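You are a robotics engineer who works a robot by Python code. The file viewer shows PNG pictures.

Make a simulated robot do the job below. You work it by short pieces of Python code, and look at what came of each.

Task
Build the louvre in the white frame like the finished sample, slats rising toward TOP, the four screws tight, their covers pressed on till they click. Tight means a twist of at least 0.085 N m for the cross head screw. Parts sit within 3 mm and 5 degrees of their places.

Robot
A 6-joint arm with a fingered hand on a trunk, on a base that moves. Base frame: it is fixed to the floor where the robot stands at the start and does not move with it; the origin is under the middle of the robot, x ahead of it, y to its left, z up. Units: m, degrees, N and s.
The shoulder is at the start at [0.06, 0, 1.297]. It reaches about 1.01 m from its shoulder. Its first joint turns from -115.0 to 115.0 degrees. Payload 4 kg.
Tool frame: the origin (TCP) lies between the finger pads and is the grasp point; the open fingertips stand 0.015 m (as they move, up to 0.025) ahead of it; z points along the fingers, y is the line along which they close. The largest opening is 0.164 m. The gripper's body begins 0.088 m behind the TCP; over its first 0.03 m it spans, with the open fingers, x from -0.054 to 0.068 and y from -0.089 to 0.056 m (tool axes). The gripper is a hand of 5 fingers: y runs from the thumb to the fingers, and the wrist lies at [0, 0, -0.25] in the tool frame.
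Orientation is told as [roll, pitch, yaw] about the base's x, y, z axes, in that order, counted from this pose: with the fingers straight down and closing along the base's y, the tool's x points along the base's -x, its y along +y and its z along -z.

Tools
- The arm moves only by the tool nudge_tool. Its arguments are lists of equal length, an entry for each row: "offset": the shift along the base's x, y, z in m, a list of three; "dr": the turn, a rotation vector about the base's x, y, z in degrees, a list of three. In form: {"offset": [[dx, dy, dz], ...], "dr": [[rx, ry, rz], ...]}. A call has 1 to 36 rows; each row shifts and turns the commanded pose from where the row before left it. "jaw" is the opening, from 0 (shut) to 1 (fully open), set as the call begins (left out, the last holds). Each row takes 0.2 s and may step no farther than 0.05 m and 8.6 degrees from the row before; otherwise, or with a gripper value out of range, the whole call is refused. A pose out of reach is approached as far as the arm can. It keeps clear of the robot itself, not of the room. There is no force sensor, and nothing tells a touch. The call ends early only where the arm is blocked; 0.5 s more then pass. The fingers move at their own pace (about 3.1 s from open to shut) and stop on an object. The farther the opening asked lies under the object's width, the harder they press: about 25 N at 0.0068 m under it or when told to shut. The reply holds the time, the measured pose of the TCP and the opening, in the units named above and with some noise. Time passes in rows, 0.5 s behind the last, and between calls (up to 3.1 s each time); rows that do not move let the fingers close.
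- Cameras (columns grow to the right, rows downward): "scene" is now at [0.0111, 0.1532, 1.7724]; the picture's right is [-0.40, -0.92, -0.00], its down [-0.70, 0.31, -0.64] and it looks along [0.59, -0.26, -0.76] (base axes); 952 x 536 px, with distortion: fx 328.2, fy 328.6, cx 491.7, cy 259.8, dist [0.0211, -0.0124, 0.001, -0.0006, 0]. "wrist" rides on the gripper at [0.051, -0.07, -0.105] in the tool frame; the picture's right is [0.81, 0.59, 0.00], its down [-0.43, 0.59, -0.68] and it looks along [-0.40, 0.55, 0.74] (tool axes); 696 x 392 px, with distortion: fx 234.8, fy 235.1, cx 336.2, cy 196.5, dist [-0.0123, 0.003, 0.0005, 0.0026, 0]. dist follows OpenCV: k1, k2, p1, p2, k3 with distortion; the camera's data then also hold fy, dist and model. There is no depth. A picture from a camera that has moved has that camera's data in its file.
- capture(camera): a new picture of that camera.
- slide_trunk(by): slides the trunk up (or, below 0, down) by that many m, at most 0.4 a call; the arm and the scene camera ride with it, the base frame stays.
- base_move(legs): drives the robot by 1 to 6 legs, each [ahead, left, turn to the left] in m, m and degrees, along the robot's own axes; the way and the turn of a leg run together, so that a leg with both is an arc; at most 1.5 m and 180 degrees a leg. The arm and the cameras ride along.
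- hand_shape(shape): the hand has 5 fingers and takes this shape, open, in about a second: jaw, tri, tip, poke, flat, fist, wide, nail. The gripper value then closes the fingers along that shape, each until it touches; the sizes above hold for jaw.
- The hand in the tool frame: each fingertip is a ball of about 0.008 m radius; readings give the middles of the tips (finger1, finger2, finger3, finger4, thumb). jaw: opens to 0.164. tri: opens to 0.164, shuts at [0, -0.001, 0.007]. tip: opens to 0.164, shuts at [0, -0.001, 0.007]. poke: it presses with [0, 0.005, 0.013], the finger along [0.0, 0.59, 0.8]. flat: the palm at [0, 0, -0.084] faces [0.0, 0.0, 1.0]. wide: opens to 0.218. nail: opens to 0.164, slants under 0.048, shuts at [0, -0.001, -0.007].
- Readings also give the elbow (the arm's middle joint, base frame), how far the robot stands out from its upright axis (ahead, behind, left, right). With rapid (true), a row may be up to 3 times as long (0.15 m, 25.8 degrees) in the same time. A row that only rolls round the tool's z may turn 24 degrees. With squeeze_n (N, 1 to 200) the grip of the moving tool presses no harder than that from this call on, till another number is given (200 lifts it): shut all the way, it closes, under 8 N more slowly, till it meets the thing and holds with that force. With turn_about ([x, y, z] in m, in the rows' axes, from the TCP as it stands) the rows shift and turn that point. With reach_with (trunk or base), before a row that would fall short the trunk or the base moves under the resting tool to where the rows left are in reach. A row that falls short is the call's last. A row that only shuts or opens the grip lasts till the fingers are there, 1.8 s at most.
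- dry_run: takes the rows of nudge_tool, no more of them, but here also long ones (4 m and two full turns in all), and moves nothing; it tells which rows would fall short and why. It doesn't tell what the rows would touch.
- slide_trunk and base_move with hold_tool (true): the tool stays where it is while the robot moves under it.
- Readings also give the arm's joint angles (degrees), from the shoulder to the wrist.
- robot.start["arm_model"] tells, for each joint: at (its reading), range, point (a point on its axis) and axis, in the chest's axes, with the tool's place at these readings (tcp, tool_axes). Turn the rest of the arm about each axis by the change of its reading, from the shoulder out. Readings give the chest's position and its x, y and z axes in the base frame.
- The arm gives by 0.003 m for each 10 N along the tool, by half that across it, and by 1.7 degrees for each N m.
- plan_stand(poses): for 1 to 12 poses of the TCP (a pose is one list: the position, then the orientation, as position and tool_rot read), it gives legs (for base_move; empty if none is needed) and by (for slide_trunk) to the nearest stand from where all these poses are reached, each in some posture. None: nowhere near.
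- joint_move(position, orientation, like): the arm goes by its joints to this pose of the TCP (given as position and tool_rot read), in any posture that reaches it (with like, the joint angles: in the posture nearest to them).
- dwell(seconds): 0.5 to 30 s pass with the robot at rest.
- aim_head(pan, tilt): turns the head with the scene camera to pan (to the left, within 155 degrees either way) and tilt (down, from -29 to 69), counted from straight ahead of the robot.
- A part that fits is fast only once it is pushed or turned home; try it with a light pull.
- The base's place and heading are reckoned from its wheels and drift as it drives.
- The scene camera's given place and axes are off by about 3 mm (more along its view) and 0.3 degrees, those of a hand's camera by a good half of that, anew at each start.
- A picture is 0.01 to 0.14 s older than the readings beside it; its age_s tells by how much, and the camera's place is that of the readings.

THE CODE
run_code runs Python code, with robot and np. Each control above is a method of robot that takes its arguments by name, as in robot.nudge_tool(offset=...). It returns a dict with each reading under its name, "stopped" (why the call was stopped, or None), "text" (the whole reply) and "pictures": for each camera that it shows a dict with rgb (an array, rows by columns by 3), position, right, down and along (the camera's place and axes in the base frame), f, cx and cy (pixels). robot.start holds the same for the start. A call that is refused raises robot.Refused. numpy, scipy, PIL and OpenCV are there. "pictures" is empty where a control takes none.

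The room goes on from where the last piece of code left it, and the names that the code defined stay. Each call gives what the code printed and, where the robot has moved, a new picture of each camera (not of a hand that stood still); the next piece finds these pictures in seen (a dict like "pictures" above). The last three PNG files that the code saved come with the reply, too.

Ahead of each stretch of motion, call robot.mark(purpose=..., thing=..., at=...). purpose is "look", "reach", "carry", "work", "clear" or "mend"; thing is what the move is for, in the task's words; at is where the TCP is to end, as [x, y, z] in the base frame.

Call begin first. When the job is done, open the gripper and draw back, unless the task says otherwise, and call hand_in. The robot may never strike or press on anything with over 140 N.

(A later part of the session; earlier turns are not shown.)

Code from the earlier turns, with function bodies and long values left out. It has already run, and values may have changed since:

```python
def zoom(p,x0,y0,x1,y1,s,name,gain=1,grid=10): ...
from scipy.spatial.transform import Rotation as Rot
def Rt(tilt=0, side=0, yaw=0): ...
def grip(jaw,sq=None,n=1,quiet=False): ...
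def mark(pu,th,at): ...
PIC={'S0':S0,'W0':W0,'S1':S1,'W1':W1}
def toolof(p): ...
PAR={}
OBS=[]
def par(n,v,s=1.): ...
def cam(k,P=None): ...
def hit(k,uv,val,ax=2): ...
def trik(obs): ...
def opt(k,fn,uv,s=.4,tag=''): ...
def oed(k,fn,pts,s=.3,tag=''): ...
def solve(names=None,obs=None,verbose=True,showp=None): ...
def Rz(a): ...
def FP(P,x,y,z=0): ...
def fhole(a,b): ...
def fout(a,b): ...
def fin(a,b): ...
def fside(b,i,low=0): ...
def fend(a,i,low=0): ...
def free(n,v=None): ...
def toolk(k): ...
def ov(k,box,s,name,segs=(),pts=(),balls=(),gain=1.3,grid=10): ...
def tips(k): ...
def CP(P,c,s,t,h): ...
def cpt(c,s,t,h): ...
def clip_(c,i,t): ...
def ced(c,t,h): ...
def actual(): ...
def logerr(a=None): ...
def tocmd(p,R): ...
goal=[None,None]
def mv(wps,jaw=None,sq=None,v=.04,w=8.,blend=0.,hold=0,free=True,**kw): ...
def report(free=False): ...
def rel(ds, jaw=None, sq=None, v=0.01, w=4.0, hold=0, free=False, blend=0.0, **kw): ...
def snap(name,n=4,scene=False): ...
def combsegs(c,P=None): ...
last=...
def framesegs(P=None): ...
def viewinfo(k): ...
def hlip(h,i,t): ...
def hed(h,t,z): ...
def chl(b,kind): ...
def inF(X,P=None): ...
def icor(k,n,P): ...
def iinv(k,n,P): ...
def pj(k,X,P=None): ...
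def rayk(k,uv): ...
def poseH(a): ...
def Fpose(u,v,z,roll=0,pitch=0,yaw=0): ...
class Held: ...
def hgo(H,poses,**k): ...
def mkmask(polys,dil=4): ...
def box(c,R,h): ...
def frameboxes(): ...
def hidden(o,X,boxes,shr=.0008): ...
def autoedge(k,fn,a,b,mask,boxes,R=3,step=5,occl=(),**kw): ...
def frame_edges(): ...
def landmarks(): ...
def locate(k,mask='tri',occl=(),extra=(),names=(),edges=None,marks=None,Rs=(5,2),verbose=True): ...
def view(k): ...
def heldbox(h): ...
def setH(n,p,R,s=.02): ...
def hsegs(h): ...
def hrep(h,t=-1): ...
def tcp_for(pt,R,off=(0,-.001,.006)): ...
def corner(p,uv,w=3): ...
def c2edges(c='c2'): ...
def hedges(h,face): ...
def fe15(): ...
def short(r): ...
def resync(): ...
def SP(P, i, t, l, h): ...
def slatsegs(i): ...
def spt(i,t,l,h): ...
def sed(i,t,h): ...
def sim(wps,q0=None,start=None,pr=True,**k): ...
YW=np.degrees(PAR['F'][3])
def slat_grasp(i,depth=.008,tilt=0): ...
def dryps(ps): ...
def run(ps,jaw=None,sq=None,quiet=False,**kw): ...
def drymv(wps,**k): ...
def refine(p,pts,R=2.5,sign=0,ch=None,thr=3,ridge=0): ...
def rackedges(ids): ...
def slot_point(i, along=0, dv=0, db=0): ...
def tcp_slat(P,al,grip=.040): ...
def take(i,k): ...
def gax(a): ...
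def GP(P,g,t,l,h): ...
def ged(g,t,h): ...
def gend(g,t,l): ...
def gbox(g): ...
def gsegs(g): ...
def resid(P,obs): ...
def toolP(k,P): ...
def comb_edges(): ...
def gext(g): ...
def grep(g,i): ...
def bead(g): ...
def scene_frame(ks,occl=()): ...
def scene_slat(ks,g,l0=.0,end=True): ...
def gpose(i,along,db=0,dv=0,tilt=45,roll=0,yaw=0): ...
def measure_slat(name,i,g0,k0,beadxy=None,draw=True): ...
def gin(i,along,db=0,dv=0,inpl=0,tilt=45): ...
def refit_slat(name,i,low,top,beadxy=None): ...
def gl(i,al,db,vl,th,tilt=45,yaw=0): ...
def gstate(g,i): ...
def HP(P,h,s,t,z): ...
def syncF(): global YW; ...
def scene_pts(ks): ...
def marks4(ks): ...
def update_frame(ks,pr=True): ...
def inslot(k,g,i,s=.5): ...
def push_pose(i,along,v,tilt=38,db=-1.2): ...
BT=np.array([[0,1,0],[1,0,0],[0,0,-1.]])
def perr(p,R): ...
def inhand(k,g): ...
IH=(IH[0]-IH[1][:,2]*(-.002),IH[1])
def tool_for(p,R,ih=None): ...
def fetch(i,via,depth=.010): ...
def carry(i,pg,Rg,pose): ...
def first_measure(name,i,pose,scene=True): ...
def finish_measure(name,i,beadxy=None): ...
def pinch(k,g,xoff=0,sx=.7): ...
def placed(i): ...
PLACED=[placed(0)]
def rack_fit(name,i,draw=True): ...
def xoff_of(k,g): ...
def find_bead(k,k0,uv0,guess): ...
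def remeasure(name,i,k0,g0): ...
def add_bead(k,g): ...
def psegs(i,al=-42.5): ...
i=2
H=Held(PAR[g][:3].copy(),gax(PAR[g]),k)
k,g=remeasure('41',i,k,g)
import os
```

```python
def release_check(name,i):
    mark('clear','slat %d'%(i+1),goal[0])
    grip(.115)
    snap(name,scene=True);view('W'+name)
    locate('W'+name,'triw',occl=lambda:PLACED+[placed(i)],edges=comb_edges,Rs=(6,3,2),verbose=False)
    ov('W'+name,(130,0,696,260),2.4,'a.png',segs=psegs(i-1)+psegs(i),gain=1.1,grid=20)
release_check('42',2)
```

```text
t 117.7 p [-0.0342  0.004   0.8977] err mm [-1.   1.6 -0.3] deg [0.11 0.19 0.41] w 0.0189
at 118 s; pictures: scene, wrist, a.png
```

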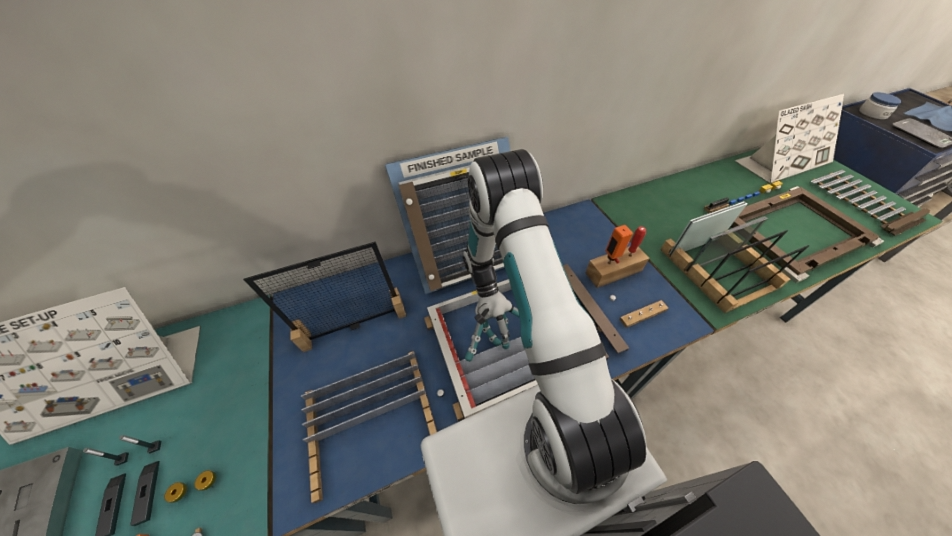

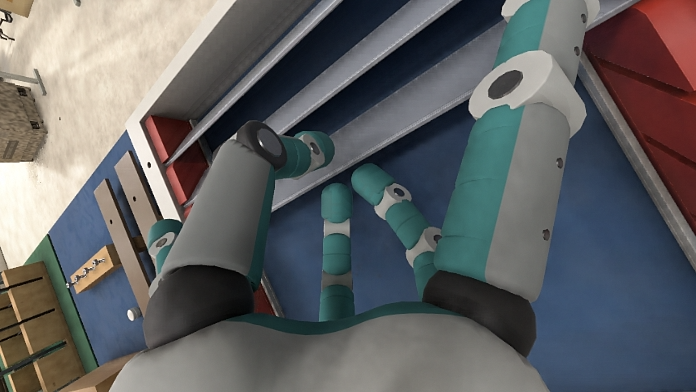

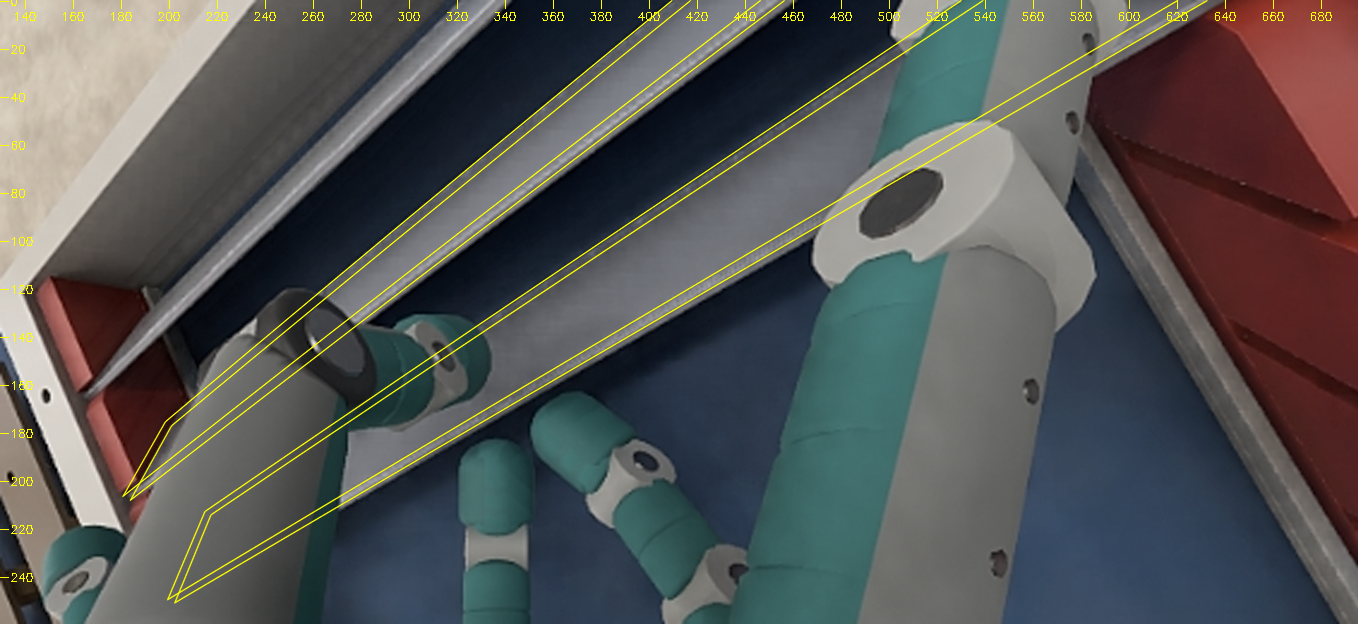

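```python
zoom(PIC['S42'],430,310,560,420,9,'c.png',gain=1.2)
ov('W42',(400,0,696,170),4.5,'a.png',segs=psegs(1)+psegs(2)+framesegs(),gain=1.3,grid=20)
```

```text
at 118 s; pictures: c.png, a.png
```

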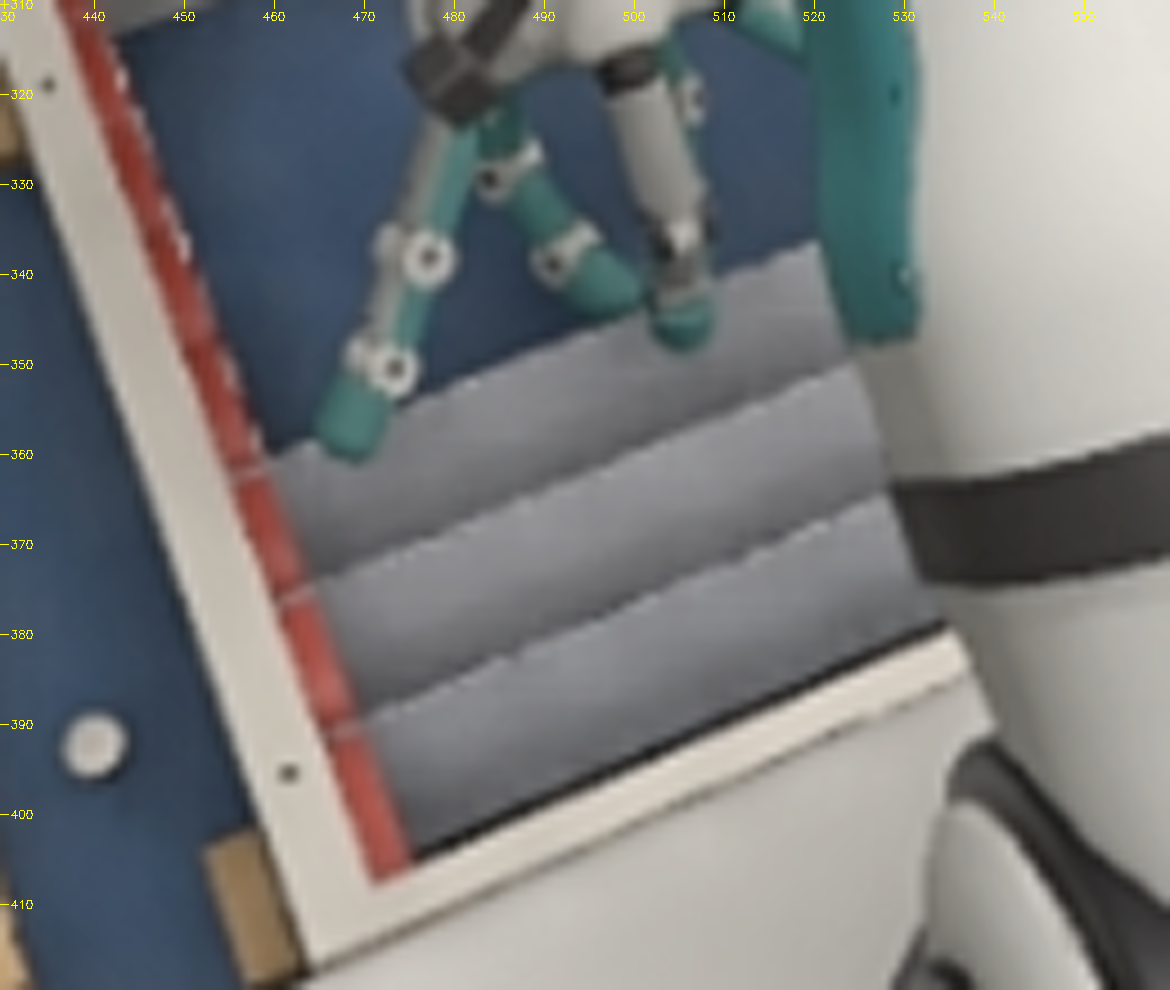

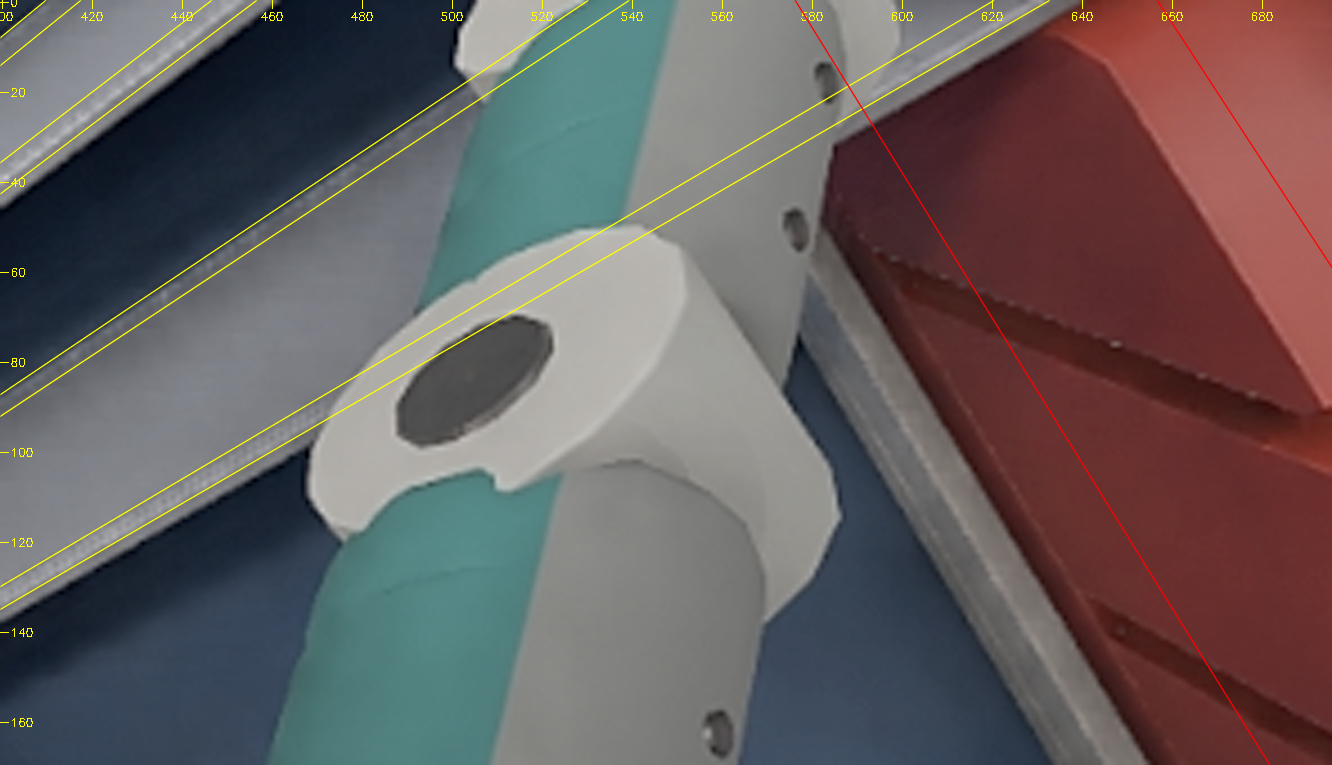

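```python
def seat_scene(ks,idx,v0=.132,v1=-.02,R=2.0):
    scene_frame(ks);solve(['v'+ks],[o for o in OBS if o[1]==ks],verbose=False)
    o,Rc=cam(ks);out={}
    for i in idx:
        a=slot_point(i,-.7,v0*1e3,.9);b=slot_point(i,-.7,v1*1e3,.9)
        X=a+np.linspace(0,1,40)[:,None]*(b-a);uv=pj(ks,X)
        q=refine(PIC[ks],uv,R)
        if len(q)<4: print(i,'no edge');continue
        n=np.array([-.7071,0,.7071]);n=Rz(PAR['F'][3])@n;p0=slot_point(i,0,0,.9);res=[]
        for u in q:
            o_,d=rayk(ks,u);t=((p0-o_)@n)/(d@n);Y=inF(o_+t*d)-inF(p0);res.append(((Y[0]+Y[2])*707.1,inF(o_+t*d)[1]))
        res=np.array(res);A=np.c_[np.ones(len(res)),res[:,1]];c=np.linalg.lstsq(A,res[:,0],rcond=None)[0]
        for it in range(3):
            e=res[:,0]-A@c;m=np.abs(e)<max(2*np.median(np.abs(e))*1.48,.3);c=np.linalg.lstsq(A[m],res[m,0],rcond=None)[0]
        print('slat',i,'top edge along: left %.1f mid %.1f right %.1f'%(c[0]+c[1]*.147,c[0],c[0]-c[1]*.147),'n',m.sum(),'rms %.2f'%np.std(e[m]));out[i]=c
    return out
seat_scene('S42',[0,1,2]);
```

```text
slat 0 top edge along: left 0.3 mid 0.2 right 0.1 n 37 rms 0.33
slat 1 top edge along: left 0.3 mid -0.0 right -0.4 n 36 rms 0.18
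slat 2 top edge along: left -0.1 mid 0.7 right 1.5 n 30 rms 0.76
at 118 s; pictures: none, as the robot has not moved
```

```python
PLACED.append(placed(2))
def setIH(th,inpl=1.0,yw=-.8,ztop=-.0058):
    global IH
    Q=Rot.from_rotvec([th,inpl,yw],degrees=True).as_matrix()@BT.T
    top=np.array([0,.0003-(ztop-.006)*np.tan(np.radians(th)),ztop]);IH=(top-Q[:,2]*PAR['sd'][2],Q);return IH
print(IH);print(setIH(8.5,3.3,-.9));print(setIH(6))
def fetch(i,via,depth=.010,tilt=0):
    pg,Rg=slat_grasp(i,depth,tilt);mark('reach','slat %d'%(i+1),pg)
    wp=via+[(pg+[0,-.012,.05],Rg),(pg+[0,0,.022],Rg),(pg,Rg)]
    mv(wp,v=[.02]+[.045]*(len(via)-1)+[.04,.02,.009],blend=.7,hold=1,jaw=.115)
    grip(0,sq=20,quiet=True);print(last['fingertips'])
    return pg,Rg
pg,Rg=fetch(3,[(goal[0]+[.012,.004,.03],goal[1]),((-.05,.18,.965),Rt(22,0,YW))],tilt=-4)
snap('43',scene=True);
```

```text
(array([ 0.0014, -0.0041,  0.0364]), array([[ 0.0151,  0.9982, -0.0576],
       [ 0.988 , -0.0061,  0.1546],
       [ 0.154 , -0.0592, -0.9863]]))
(array([ 0.0023, -0.0041,  0.0354]), array([[ 0.0199,  0.9982, -0.0562],
       [ 0.9889, -0.0114,  0.1482],
       [ 0.1473, -0.0585, -0.9874]]))
(array([ 0.0007, -0.0028,  0.0357]), array([[ 0.0148,  0.9998, -0.0167],
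       [ 0.9944, -0.013 ,  0.1046],
       [ 0.1044, -0.0182, -0.9944]]))
t 121.4 p [-0.0752  0.3922  0.8922] off mm [-0.9 -0.2 -0.1] deg [ 0.06  0.11 -0.08] w 0.0189 stop None
[[0.0949, -0.0314, 0.0027], [0.0045, 0.0058, 0.0084], [-0.0059, 0.0071, 0.0067], [-0.0987, -0.032, 0.0001], [0.0002, -0.0071, 0.0056]]
at 123 s; pictures: scene, wrist
```

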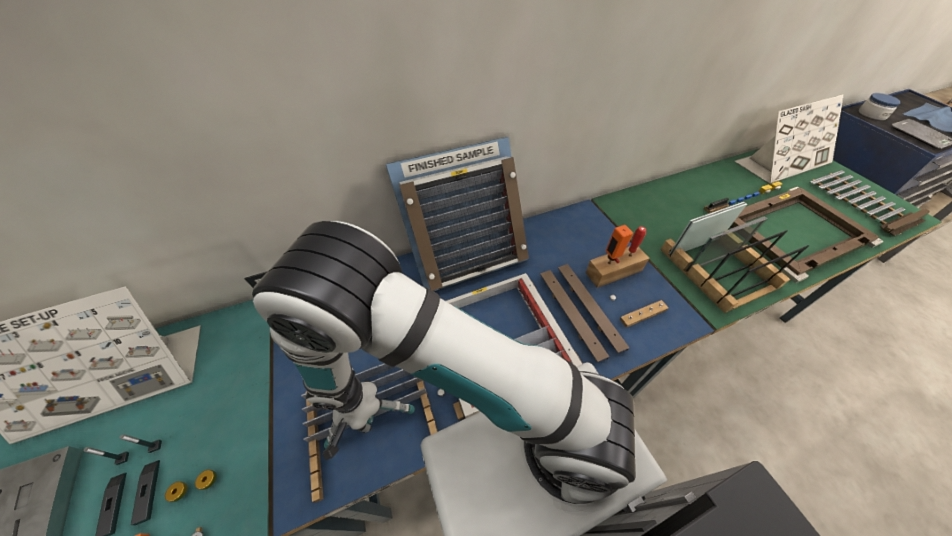

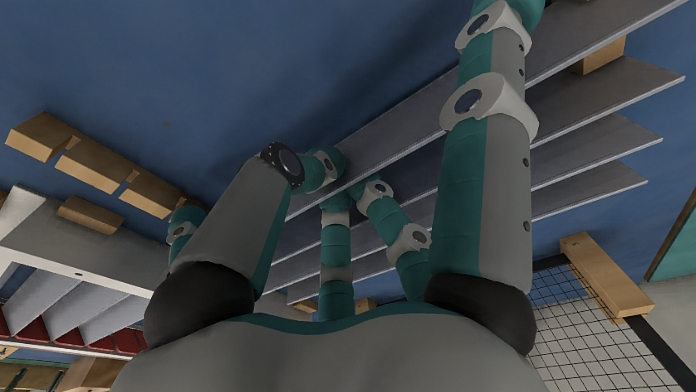

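```python
i=3;pose=gpose(i,14.5);carry(i,pg,Rg,pose);XOFF=0
k,g=first_measure('44',i,pose)
add_bead(k,g);finish_measure('44',i);XOFF=xoff_of(k,g);print(XOFF)
```

```text
t 127.6 p [0.0357 0.0008 0.9272] off mm [-1.  -0.1  0.6] deg [-0.19 -0.1  -0.3 ] w 0.0002 stop None
g44 [ 10.   -2.  901.2 -39.6 863.1  57.5] +- [ 0.2  0.7  0.6 10.6  6.   2. ]
W44 @hLtop -0.5/0.2
left end: along 2.7 across 4.3 v 143.3 ; right end: along 23.7 across -0.2 v -149.6 ; tilt 49.5 roll -2.27 yaw 3.52
[('pinch', 2), ('@so-1', 27), ('@si-1', 28), ('@eo-1', 11), ('@ei-1', 14), ('@si1', 20), ('@eo1', 30), ('@ei1', 30), ('@hLlip', 7), ('@hLtop', 11), ('@hLtop', 12), ('@hLlip', 7), ('@hLtop', 11), ('@hRtop', 5), ('@hRtop', 5), ('@hRtop', 5), ('@hRtop', 5), ('@hRtop', 5), ('@hRtop', 5), ('@h-1-1', 2), ('@s1n', 2), ('@s2n', 2), ('@low', 26), ('@topfar', 32), ('hole', 2), ('hole', 2), ('fr', 22), ('fr', 12), ('sl', 13), ('sl', 6)] F [-0.0116  0.0013  0.8951 -0.004 ]
tool vs cmd [-0.2 -0.1 -0.4] in hand [10.44 -3.3  -2.06] [ 0.2  2.6 -5.7]
bead at [619.1092   9.7883]
bead score 0.53 [622.1592   7.0283]
g44 [ 10.   -1.9 901.1 -36.5 862.2  57.2] +- [ 0.2  0.7  0.6 10.6  6.   2. ]
W44 @hLtop -0.5/0.2
left end: along 3.1 across 4.5 v 143.4 ; right end: along 23.3 across -0.6 v -149.6 ; tilt 49.4 roll -2.09 yaw 3.51
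[('pinch', 2), ('@so-1', 27), ('@si-1', 28), ('@eo-1', 11), ('@ei-1', 14), ('@si1', 20), ('@eo1', 30), ('@ei1', 30), ('@hLlip', 7), ('@hLtop', 11), ('@hLtop', 12), ('@hLlip', 7), ('@hLtop', 11), ('@hRtop', 5), ('@hRtop', 5), ('@hRtop', 5), ('@hRtop', 5), ('@hRtop', 5), ('@hRtop', 5), ('@h-1-1', 2), ('@s1n', 2), ('@s2n', 2), ('@low', 26), ('@topfar', 32), ('hole', 2), ('hole', 2), ('fr', 22), ('fr', 12), ('sl', 13), ('sl', 7)] F [-0.0116  0.0013  0.8951 -0.004 ]
tool vs cmd [-0.2 -0.1 -0.4] in hand [10.39 -3.15 -2.17] [ 0.1  2.6 -5.7]
bead at [619.8302   9.3127]
-3.3429884616592775e-06
at 128 s; pictures: scene, wrist, a.png, b.png
```

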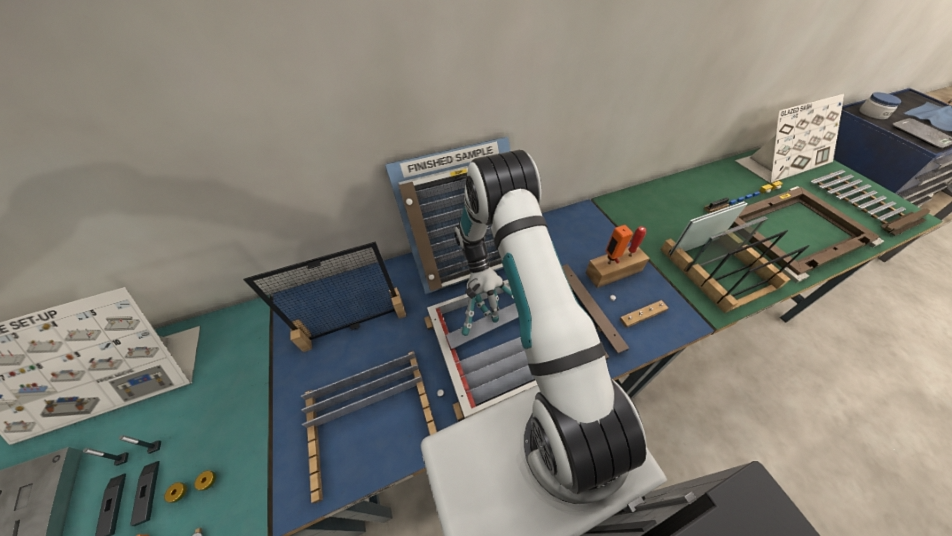

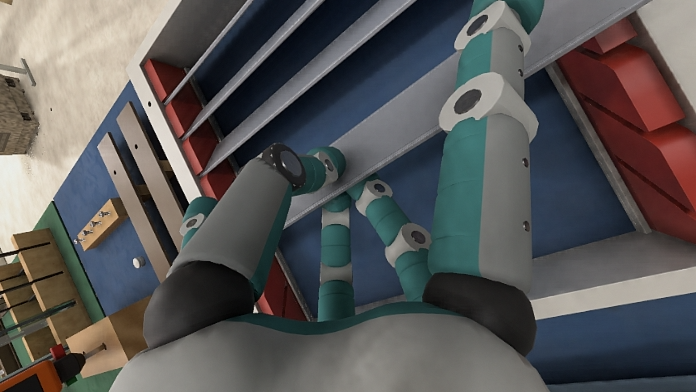

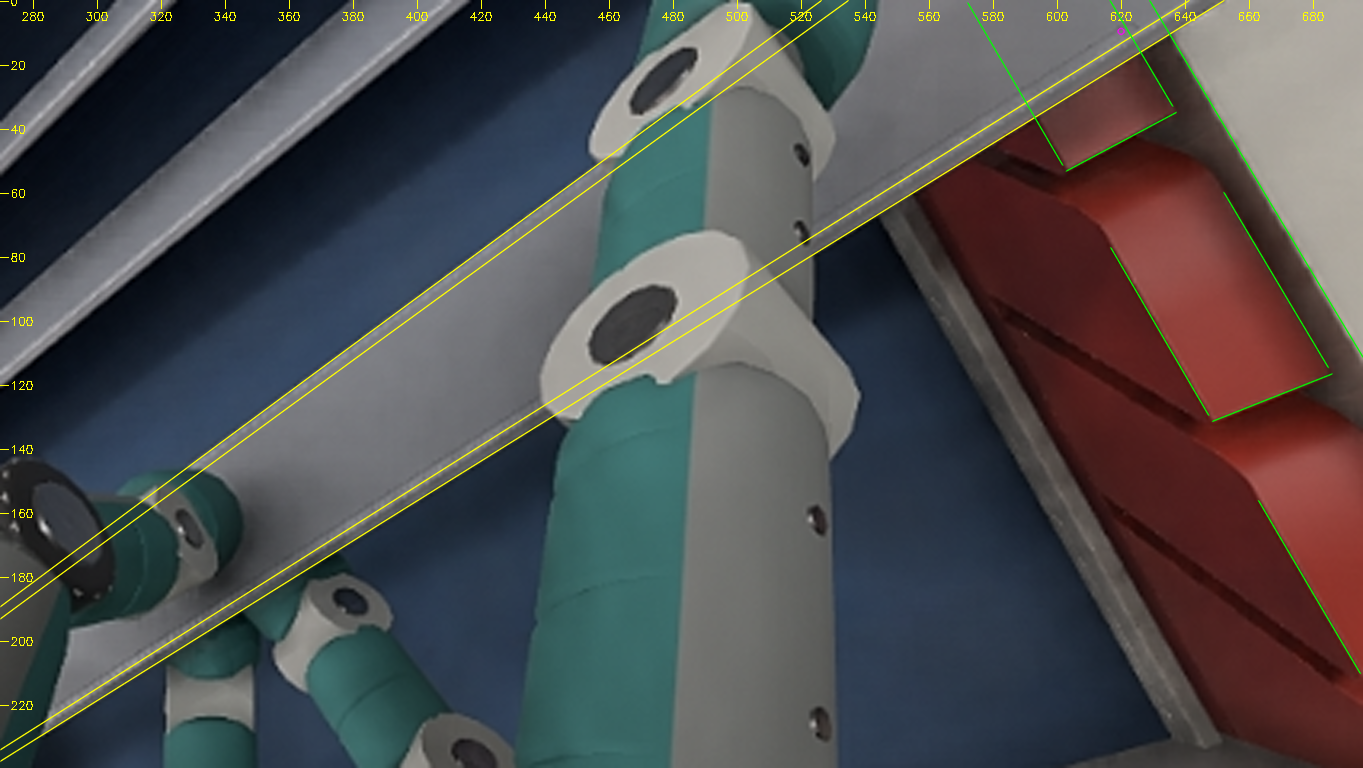

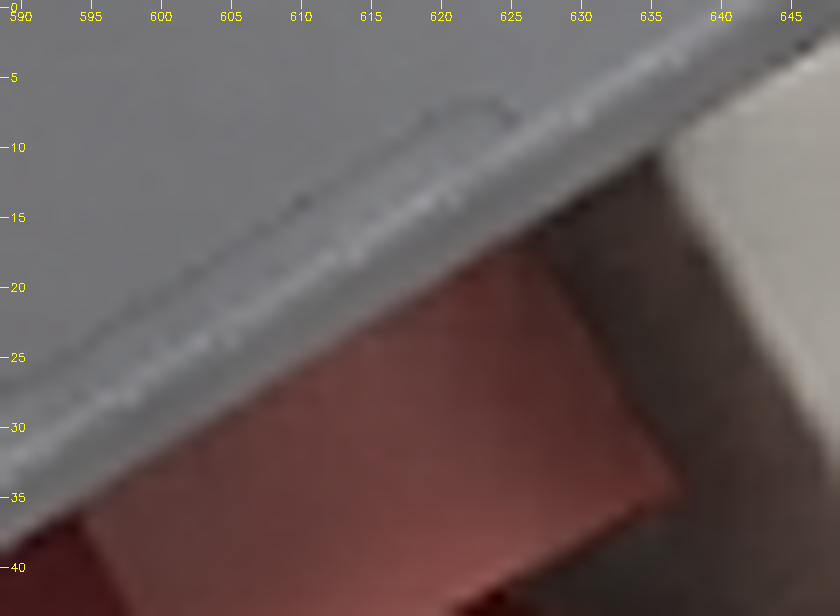

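```python
finish_measure('44',i,(622.2,7.0));XOFF=xoff_of(k,g);print(XOFF)
H=Held(PAR[g][:3].copy(),gax(PAR[g]),k)
hgo(H,[gpose(i,14,-.8),gpose(i,11,-1.2)],v=.003,w=1.8,hold=2)
k,g=remeasure('45',i,k,g)
```

```text
g44 [ 10.   -1.2 901.1 -35.8 861.2  57.5] +- [ 0.2  0.5  0.6 10.3  5.8  2. ]
W44 @hLtop -0.5/0.2
left end: along 3.1 across 4.6 v 144.1 ; right end: along 23.3 across -0.7 v -148.9 ; tilt 49.3 roll -2.05 yaw 3.52
[('bead', 2), ('pinch', 2), ('@so-1', 27), ('@si-1', 28), ('@eo-1', 11), ('@ei-1', 14), ('@si1', 20), ('@eo1', 30), ('@ei1', 30), ('@hLlip', 7), ('@hLtop', 11), ('@hLtop', 12), ('@hLlip', 7), ('@hLtop', 11), ('@hRtop', 5), ('@hRtop', 5), ('@hRtop', 5), ('@hRtop', 5), ('@hRtop', 5), ('@hRtop', 5), ('@h-1-1', 2), ('@s1n', 2), ('@s2n', 2), ('@low', 26), ('@topfar', 31), ('hole', 2), ('hole', 2), ('fr', 22), ('fr', 12), ('sl', 13), ('sl', 7)] F [-0.0116  0.0013  0.8951 -0.004 ]
tool vs cmd [-0.2 -0.1 -0.4] in hand [10.34 -3.13 -2.21] [ 0.8  2.6 -5.7]
bead at [622.4693   7.5083]
-0.0006737468852542242
t 129.6 p [ 0.0348 -0.0007  0.9238] off mm [-0.  -1.4  0.2] deg [ 0.14 -0.17  0.2 ] w 0.0002 stop None
g45 [ 10.    0.1 896.9  11.1 779.2   5. ] +- [ 0.2  0.7  0.6 11.3  6.   1.6]
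W45 @hLtop -0.5/0.1
left end: along 10.5 across 1.1 v 145.9 ; right end: along 10.1 across -3.1 v -147.8 ; tilt 44.6 roll 0.64 yaw 0.53
[('pinch', 2), ('@so-1', 30), ('@si-1', 29), ('@eo-1', 16), ('@ei-1', 15), ('@si1', 23), ('@eo1', 31), ('@ei1', 30), ('@hLtop', 11), ('@hLtop', 11), ('@hLlip', 7), ('@hLtop', 11), ('@hLtop', 4), ('@hRtop', 5), ('@hRtop', 5), ('@hRtop', 5), ('@hRtop', 5), ('@hRtop', 5), ('@hRtop', 5), ('@h-1-1', 2), ('@s1n', 2), ('@s2n', 2), ('@low', 26), ('@topfar', 34), ('hole', 2), ('hole', 2), ('fr', 22), ('fr', 12), ('sl', 13), ('sl', 8)] F [-0.0116  0.0012  0.8951 -0.0042]
tool vs cmd [-0.9 -1.1 -0.6] in hand [10.18 -3.   -2.73] [ 0.7  2.4 -5.7]
bead at [623.2241   4.0969]
at 130 s; pictures: scene, wrist, a.png, b.png
```

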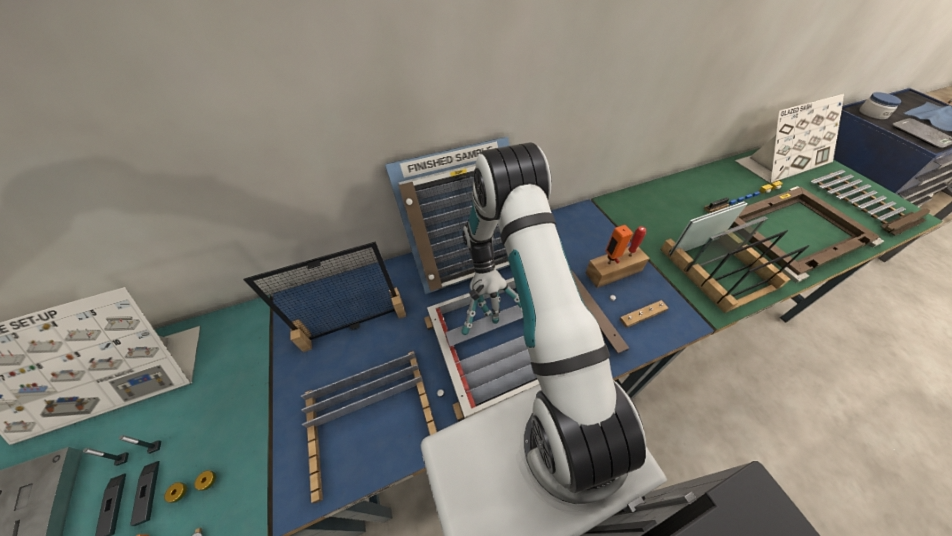

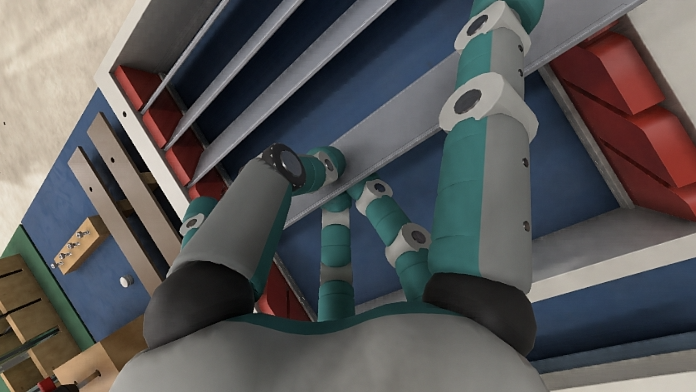

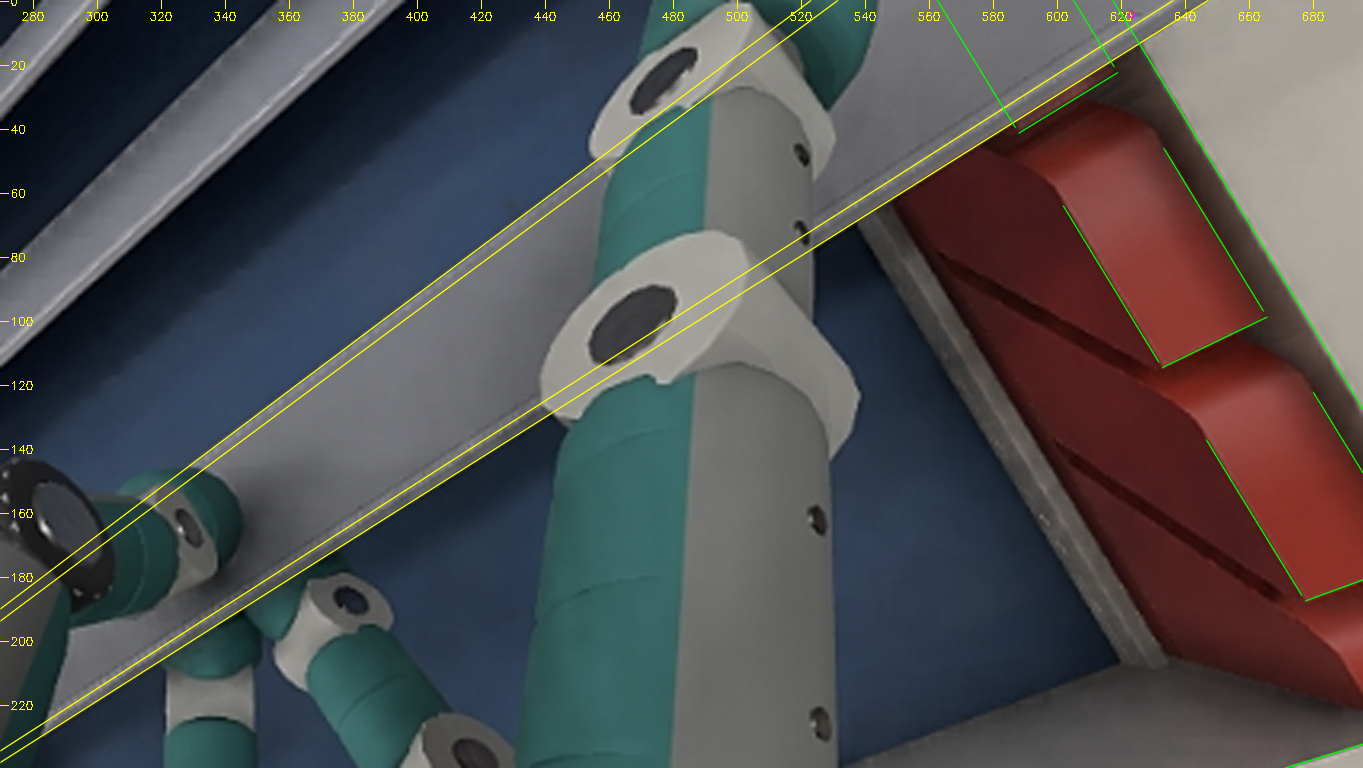

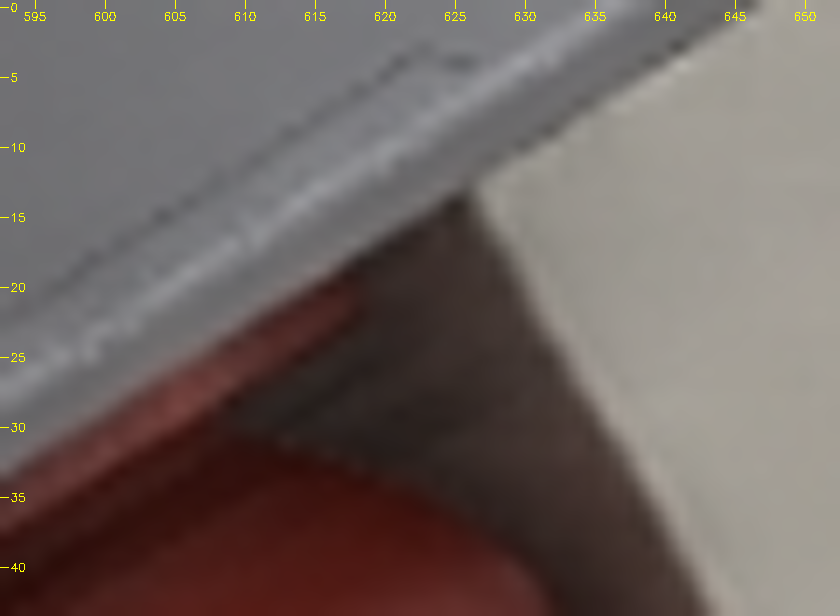

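```python
finish_measure('45',i,(623.3,3.3))
H=Held(PAR[g][:3].copy(),gax(PAR[g]),k)
mark('work','slat 4',H.tool(*gin(i,-26,-.8))[0])
hgo(H,[gin(i,10,-1.3,.15),gin(i,6,-1.5,.15),gin(i,-2,-1.5,.1),gin(i,-9,-1,.0)],v=[.002,.003,.005,.006],w=.6,hold=1)
k,g=remeasure('46',i,k,g)
```

```text
g45 [ 10.    0.2 897.   12.  778.5   5.2] +- [ 0.2  0.5  0.6 10.9  5.8  1.6]
W45 @hLtop -0.5/0.1
left end: along 10.5 across 1.2 v 145.9 ; right end: along 10.0 across -3.2 v -147.8 ; tilt 44.6 roll 0.69 yaw 0.54
[('bead', 2), ('pinch', 2), ('@so-1', 30), ('@si-1', 29), ('@eo-1', 16), ('@ei-1', 15), ('@si1', 23), ('@eo1', 31), ('@ei1', 30), ('@hLtop', 11), ('@hLtop', 11), ('@hLlip', 7), ('@hLtop', 11), ('@hLtop', 4), ('@hRtop', 5), ('@hRtop', 5), ('@hRtop', 5), ('@hRtop', 5), ('@hRtop', 5), ('@hRtop', 5), ('@h-1-1', 2), ('@s1n', 2), ('@s2n', 2), ('@low', 26), ('@topfar', 34), ('hole', 2), ('hole', 2), ('fr', 22), ('fr', 12), ('sl', 13), ('sl', 8)] F [-0.0116  0.0012  0.8951 -0.0042]
tool vs cmd [-0.9 -1.1 -0.6] in hand [10.14 -2.97 -2.78] [ 0.7  2.4 -5.7]
bead at [623.5704   3.7712]
t 131.8 p [0.0193 0.0014 0.9097] off mm [-1.4  0.7  0.2] deg [-0.27  0.14 -0.15] w 0.0002 stop None
g46 [ -3.5   1.1 883.9  -3.6 779.6   0.1] +- [ 0.2  0.7  0.7 12.   6.   1.6]
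W46 @si1 0.7/0.2 | W46 @hLtop -0.6/0.0
left end: along -9.4 across -0.6 v 146.9 ; right end: along -7.8 across -0.7 v -146.8 ; tilt 44.7 roll -0.20 yaw 0.24
[('pinch', 2), ('@so-1', 32), ('@si-1', 27), ('@eo-1', 15), ('@ei-1', 18), ('@si1', 10), ('@eo1', 30), ('@ei1', 30), ('@hLtop', 4), ('@hLtop', 4), ('@hLlip', 8), ('@hLtop', 13), ('@hRtop', 5), ('@hRtop', 5), ('@hRtop', 5), ('@hRtop', 6), ('@hRtop', 5), ('@hRtop', 6), ('@h-1-1', 2), ('@s1n', 2), ('@s2n', 2), ('@low', 26), ('@topfar', 33), ('hole', 2), ('hole', 2), ('fr', 22), ('fr', 12), ('sl', 13), ('sl', 9)] F [-0.0116  0.0011  0.8951 -0.0042]
tool vs cmd [-0.6 -1.  -1. ] in hand [ 9.72 -3.19 -2.97] [ 0.8  1.4 -6.3]
bead at [624.4044  -0.4206]
at 132 s; pictures: scene, wrist, a.png, b.png
```

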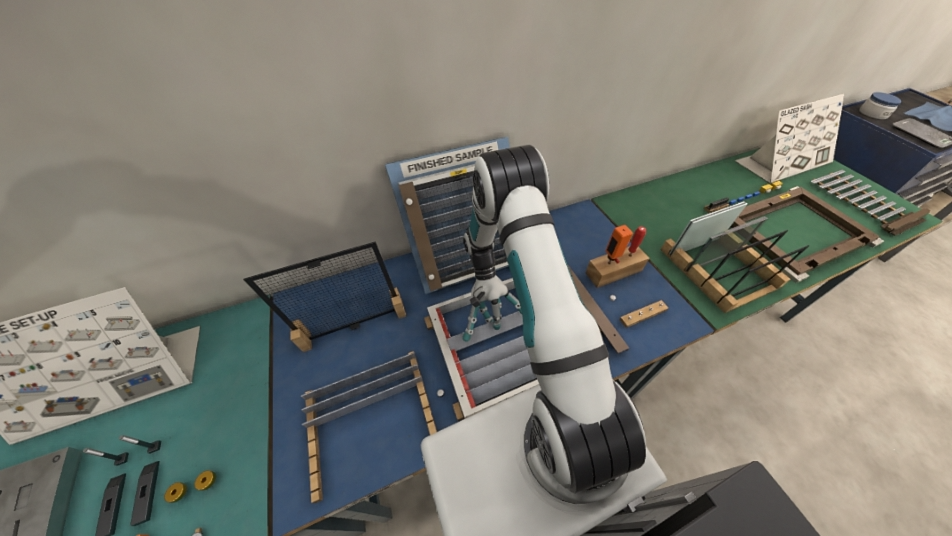

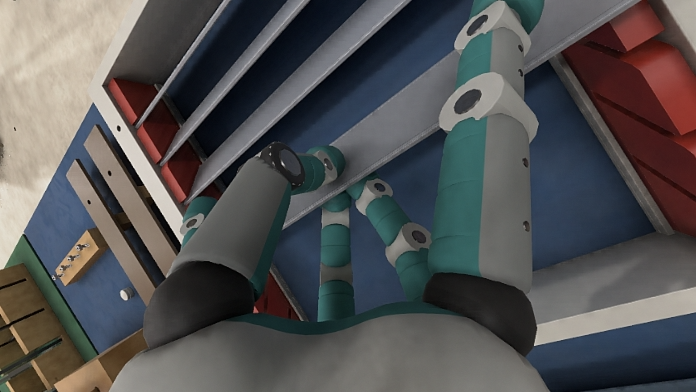

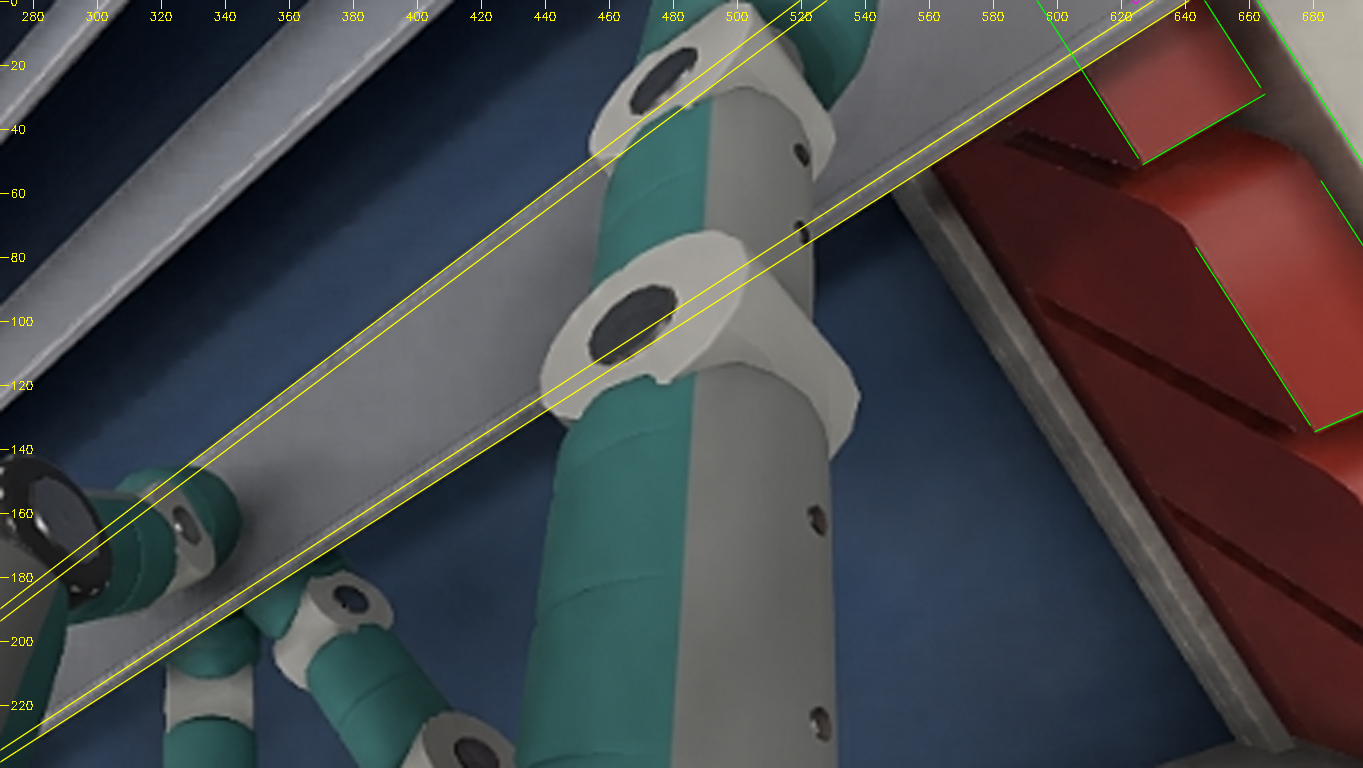

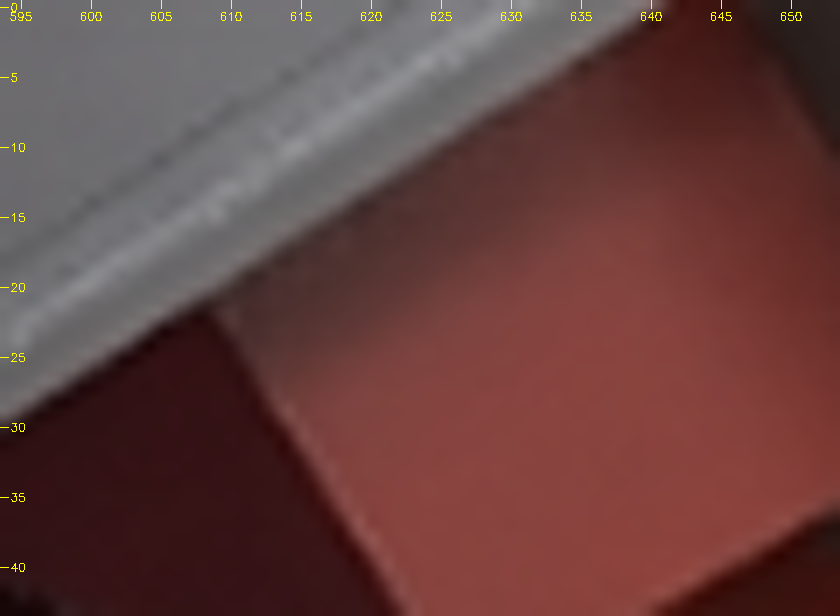

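```python
H=Held(PAR[g][:3].copy(),gax(PAR[g]),k)
hgo(H,[gin(i,-15,-.6,-.3),gin(i,-27,-.5,-.5)],v=[.005,.007],w=1.,hold=1)
k,g=remeasure('47',i,k,g)
os.remove('a.png');os.remove('b.png')
```

```text
t 133.9 p [0.0082 0.0004 0.8965] off mm [0.3 0.3 0.4] deg [-0.05  0.31  0.26] w 0.0002 stop None
g47 [-16.2   0.9 870.6  -9.1 774.2  -0.6] +- [ 0.2  0.7  0.7 11.3  5.6  1.6]
W47 @hRtop 0.5/0.0 | W47 @h-1-1 [-0.3  0.7]
left end: along -28.2 across -1.6 v 146.8 ; right end: along -25.7 across -0.4 v -146.9 ; tilt 44.4 roll -0.52 yaw 0.18
[('pinch', 2), ('@so-1', 35), ('@si-1', 31), ('@eo-1', 21), ('@ei-1', 20), ('@eo1', 26), ('@ei1', 28), ('@hLtop', 11), ('@hLlip', 4), ('@hRtop', 6), ('@hRtop', 6), ('@hRtop', 6), ('@hRtop', 6), ('@hRtop', 6), ('@hRtop', 4), ('@h-1-1', 2), ('@s1n', 2), ('@s2n', 2), ('@low', 26), ('@topfar', 33), ('hole', 2), ('hole', 2), ('fr', 22), ('fr', 12), ('sl', 13), ('sl', 8)] F [-0.0116  0.0009  0.8951 -0.0038]
tool vs cmd [-0.  -0.4 -1.1] in hand [ 8.9  -3.49 -2.7 ] [ 0.8  1.  -6.1]
bead at [621.8425  -0.026 ]
at 134 s; pictures: scene, wrist
```

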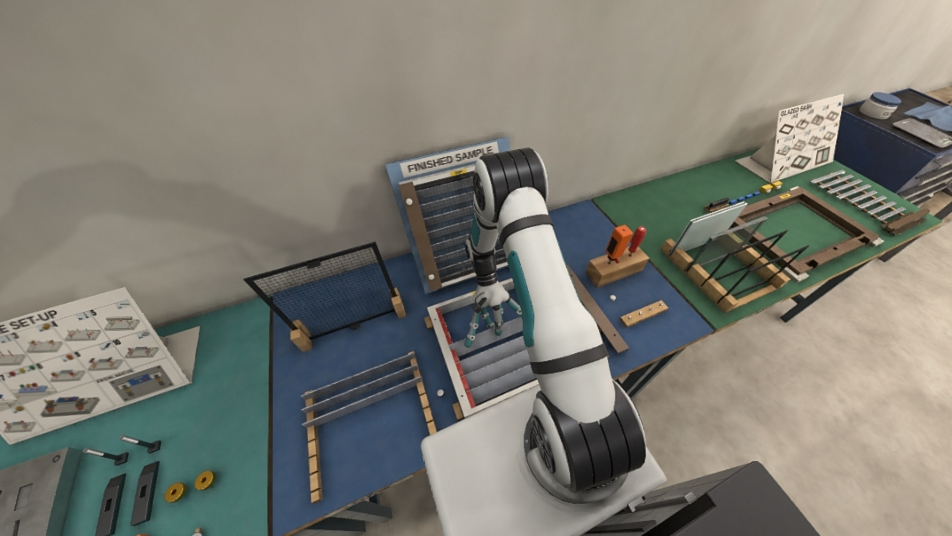

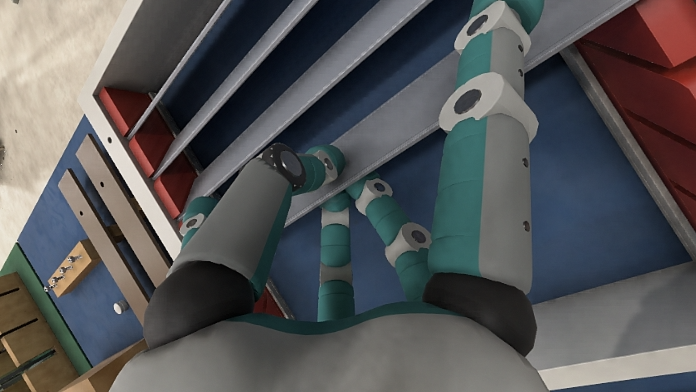

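```python
release_check('48',3);seat_scene('S48',[0,1,2,3]);
```

```text
t 135.6 p [0.0071 0.0018 0.8981] err mm [-1.5  0.6  1. ] deg [-0.11  0.02  0.38] w 0.0186
slat 0 top edge along: left 0.3 mid 0.1 right -0.1 n 35 rms 0.24
slat 1 top edge along: left 0.5 mid -0.3 right -1.0 n 36 rms 0.18
slat 2 top edge along: left -0.2 mid -0.1 right -0.1 n 40 rms 0.26
slat 3 top edge along: left -0.5 mid -0.1 right 0.4 n 35 rms 0.35
at 136 s; pictures: scene, wrist, a.png
```

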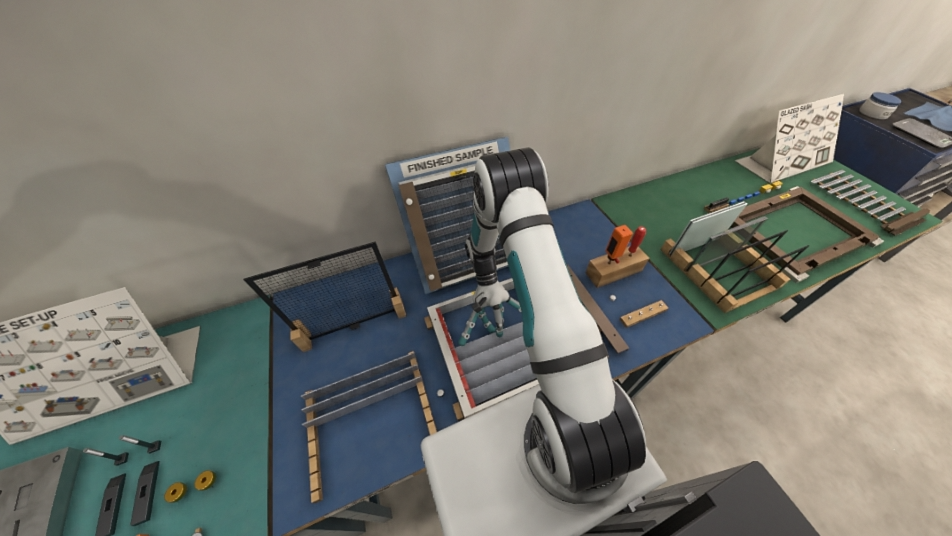

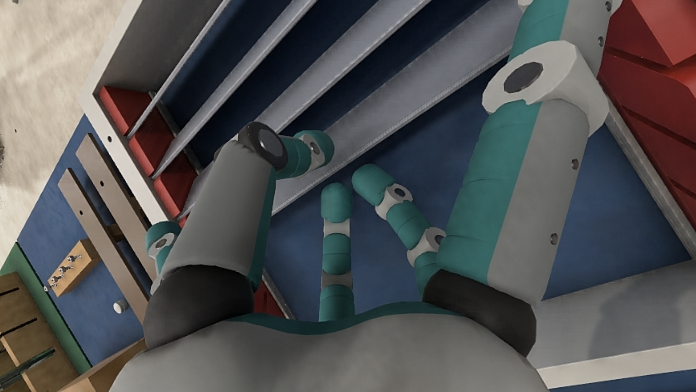

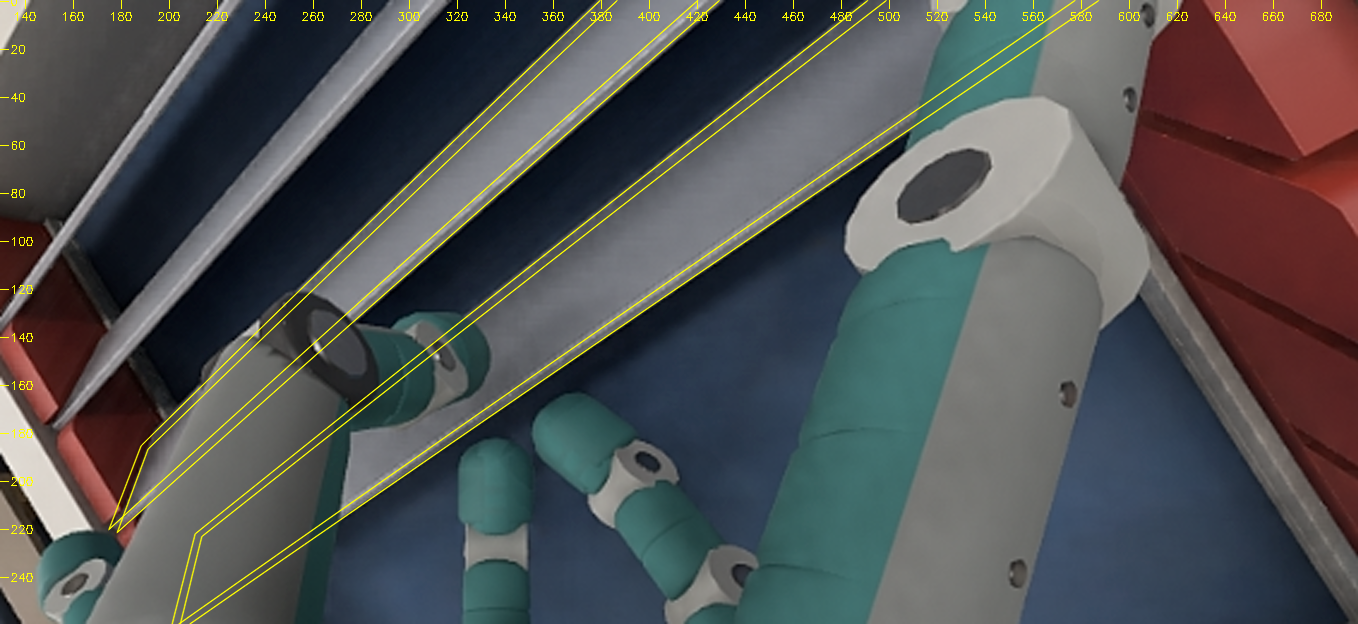

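```python
PLACED.append(placed(3))
setIH(11,0,-1.5)
pg,Rg=fetch(4,[(goal[0]+[.010,.004,.03],goal[1]),((-.015,.18,.965),Rt(18,0,YW))],tilt=-10)
snap('49',scene=True);
```

```text
t 139.4 p [-0.0395  0.3914  0.8929] off mm [-0.4 -0.9  0.6] deg [ 0.12  0.06 -0.06] w 0.0184 stop None
[[0.0967, -0.032, 0.0014], [0.0054, 0.007, 0.0067], [-0.0047, 0.0071, 0.0064], [-0.1002, -0.0322, -0.0004], [-0.0007, -0.0063, 0.0054]]
at 141 s; pictures: scene, wrist
```

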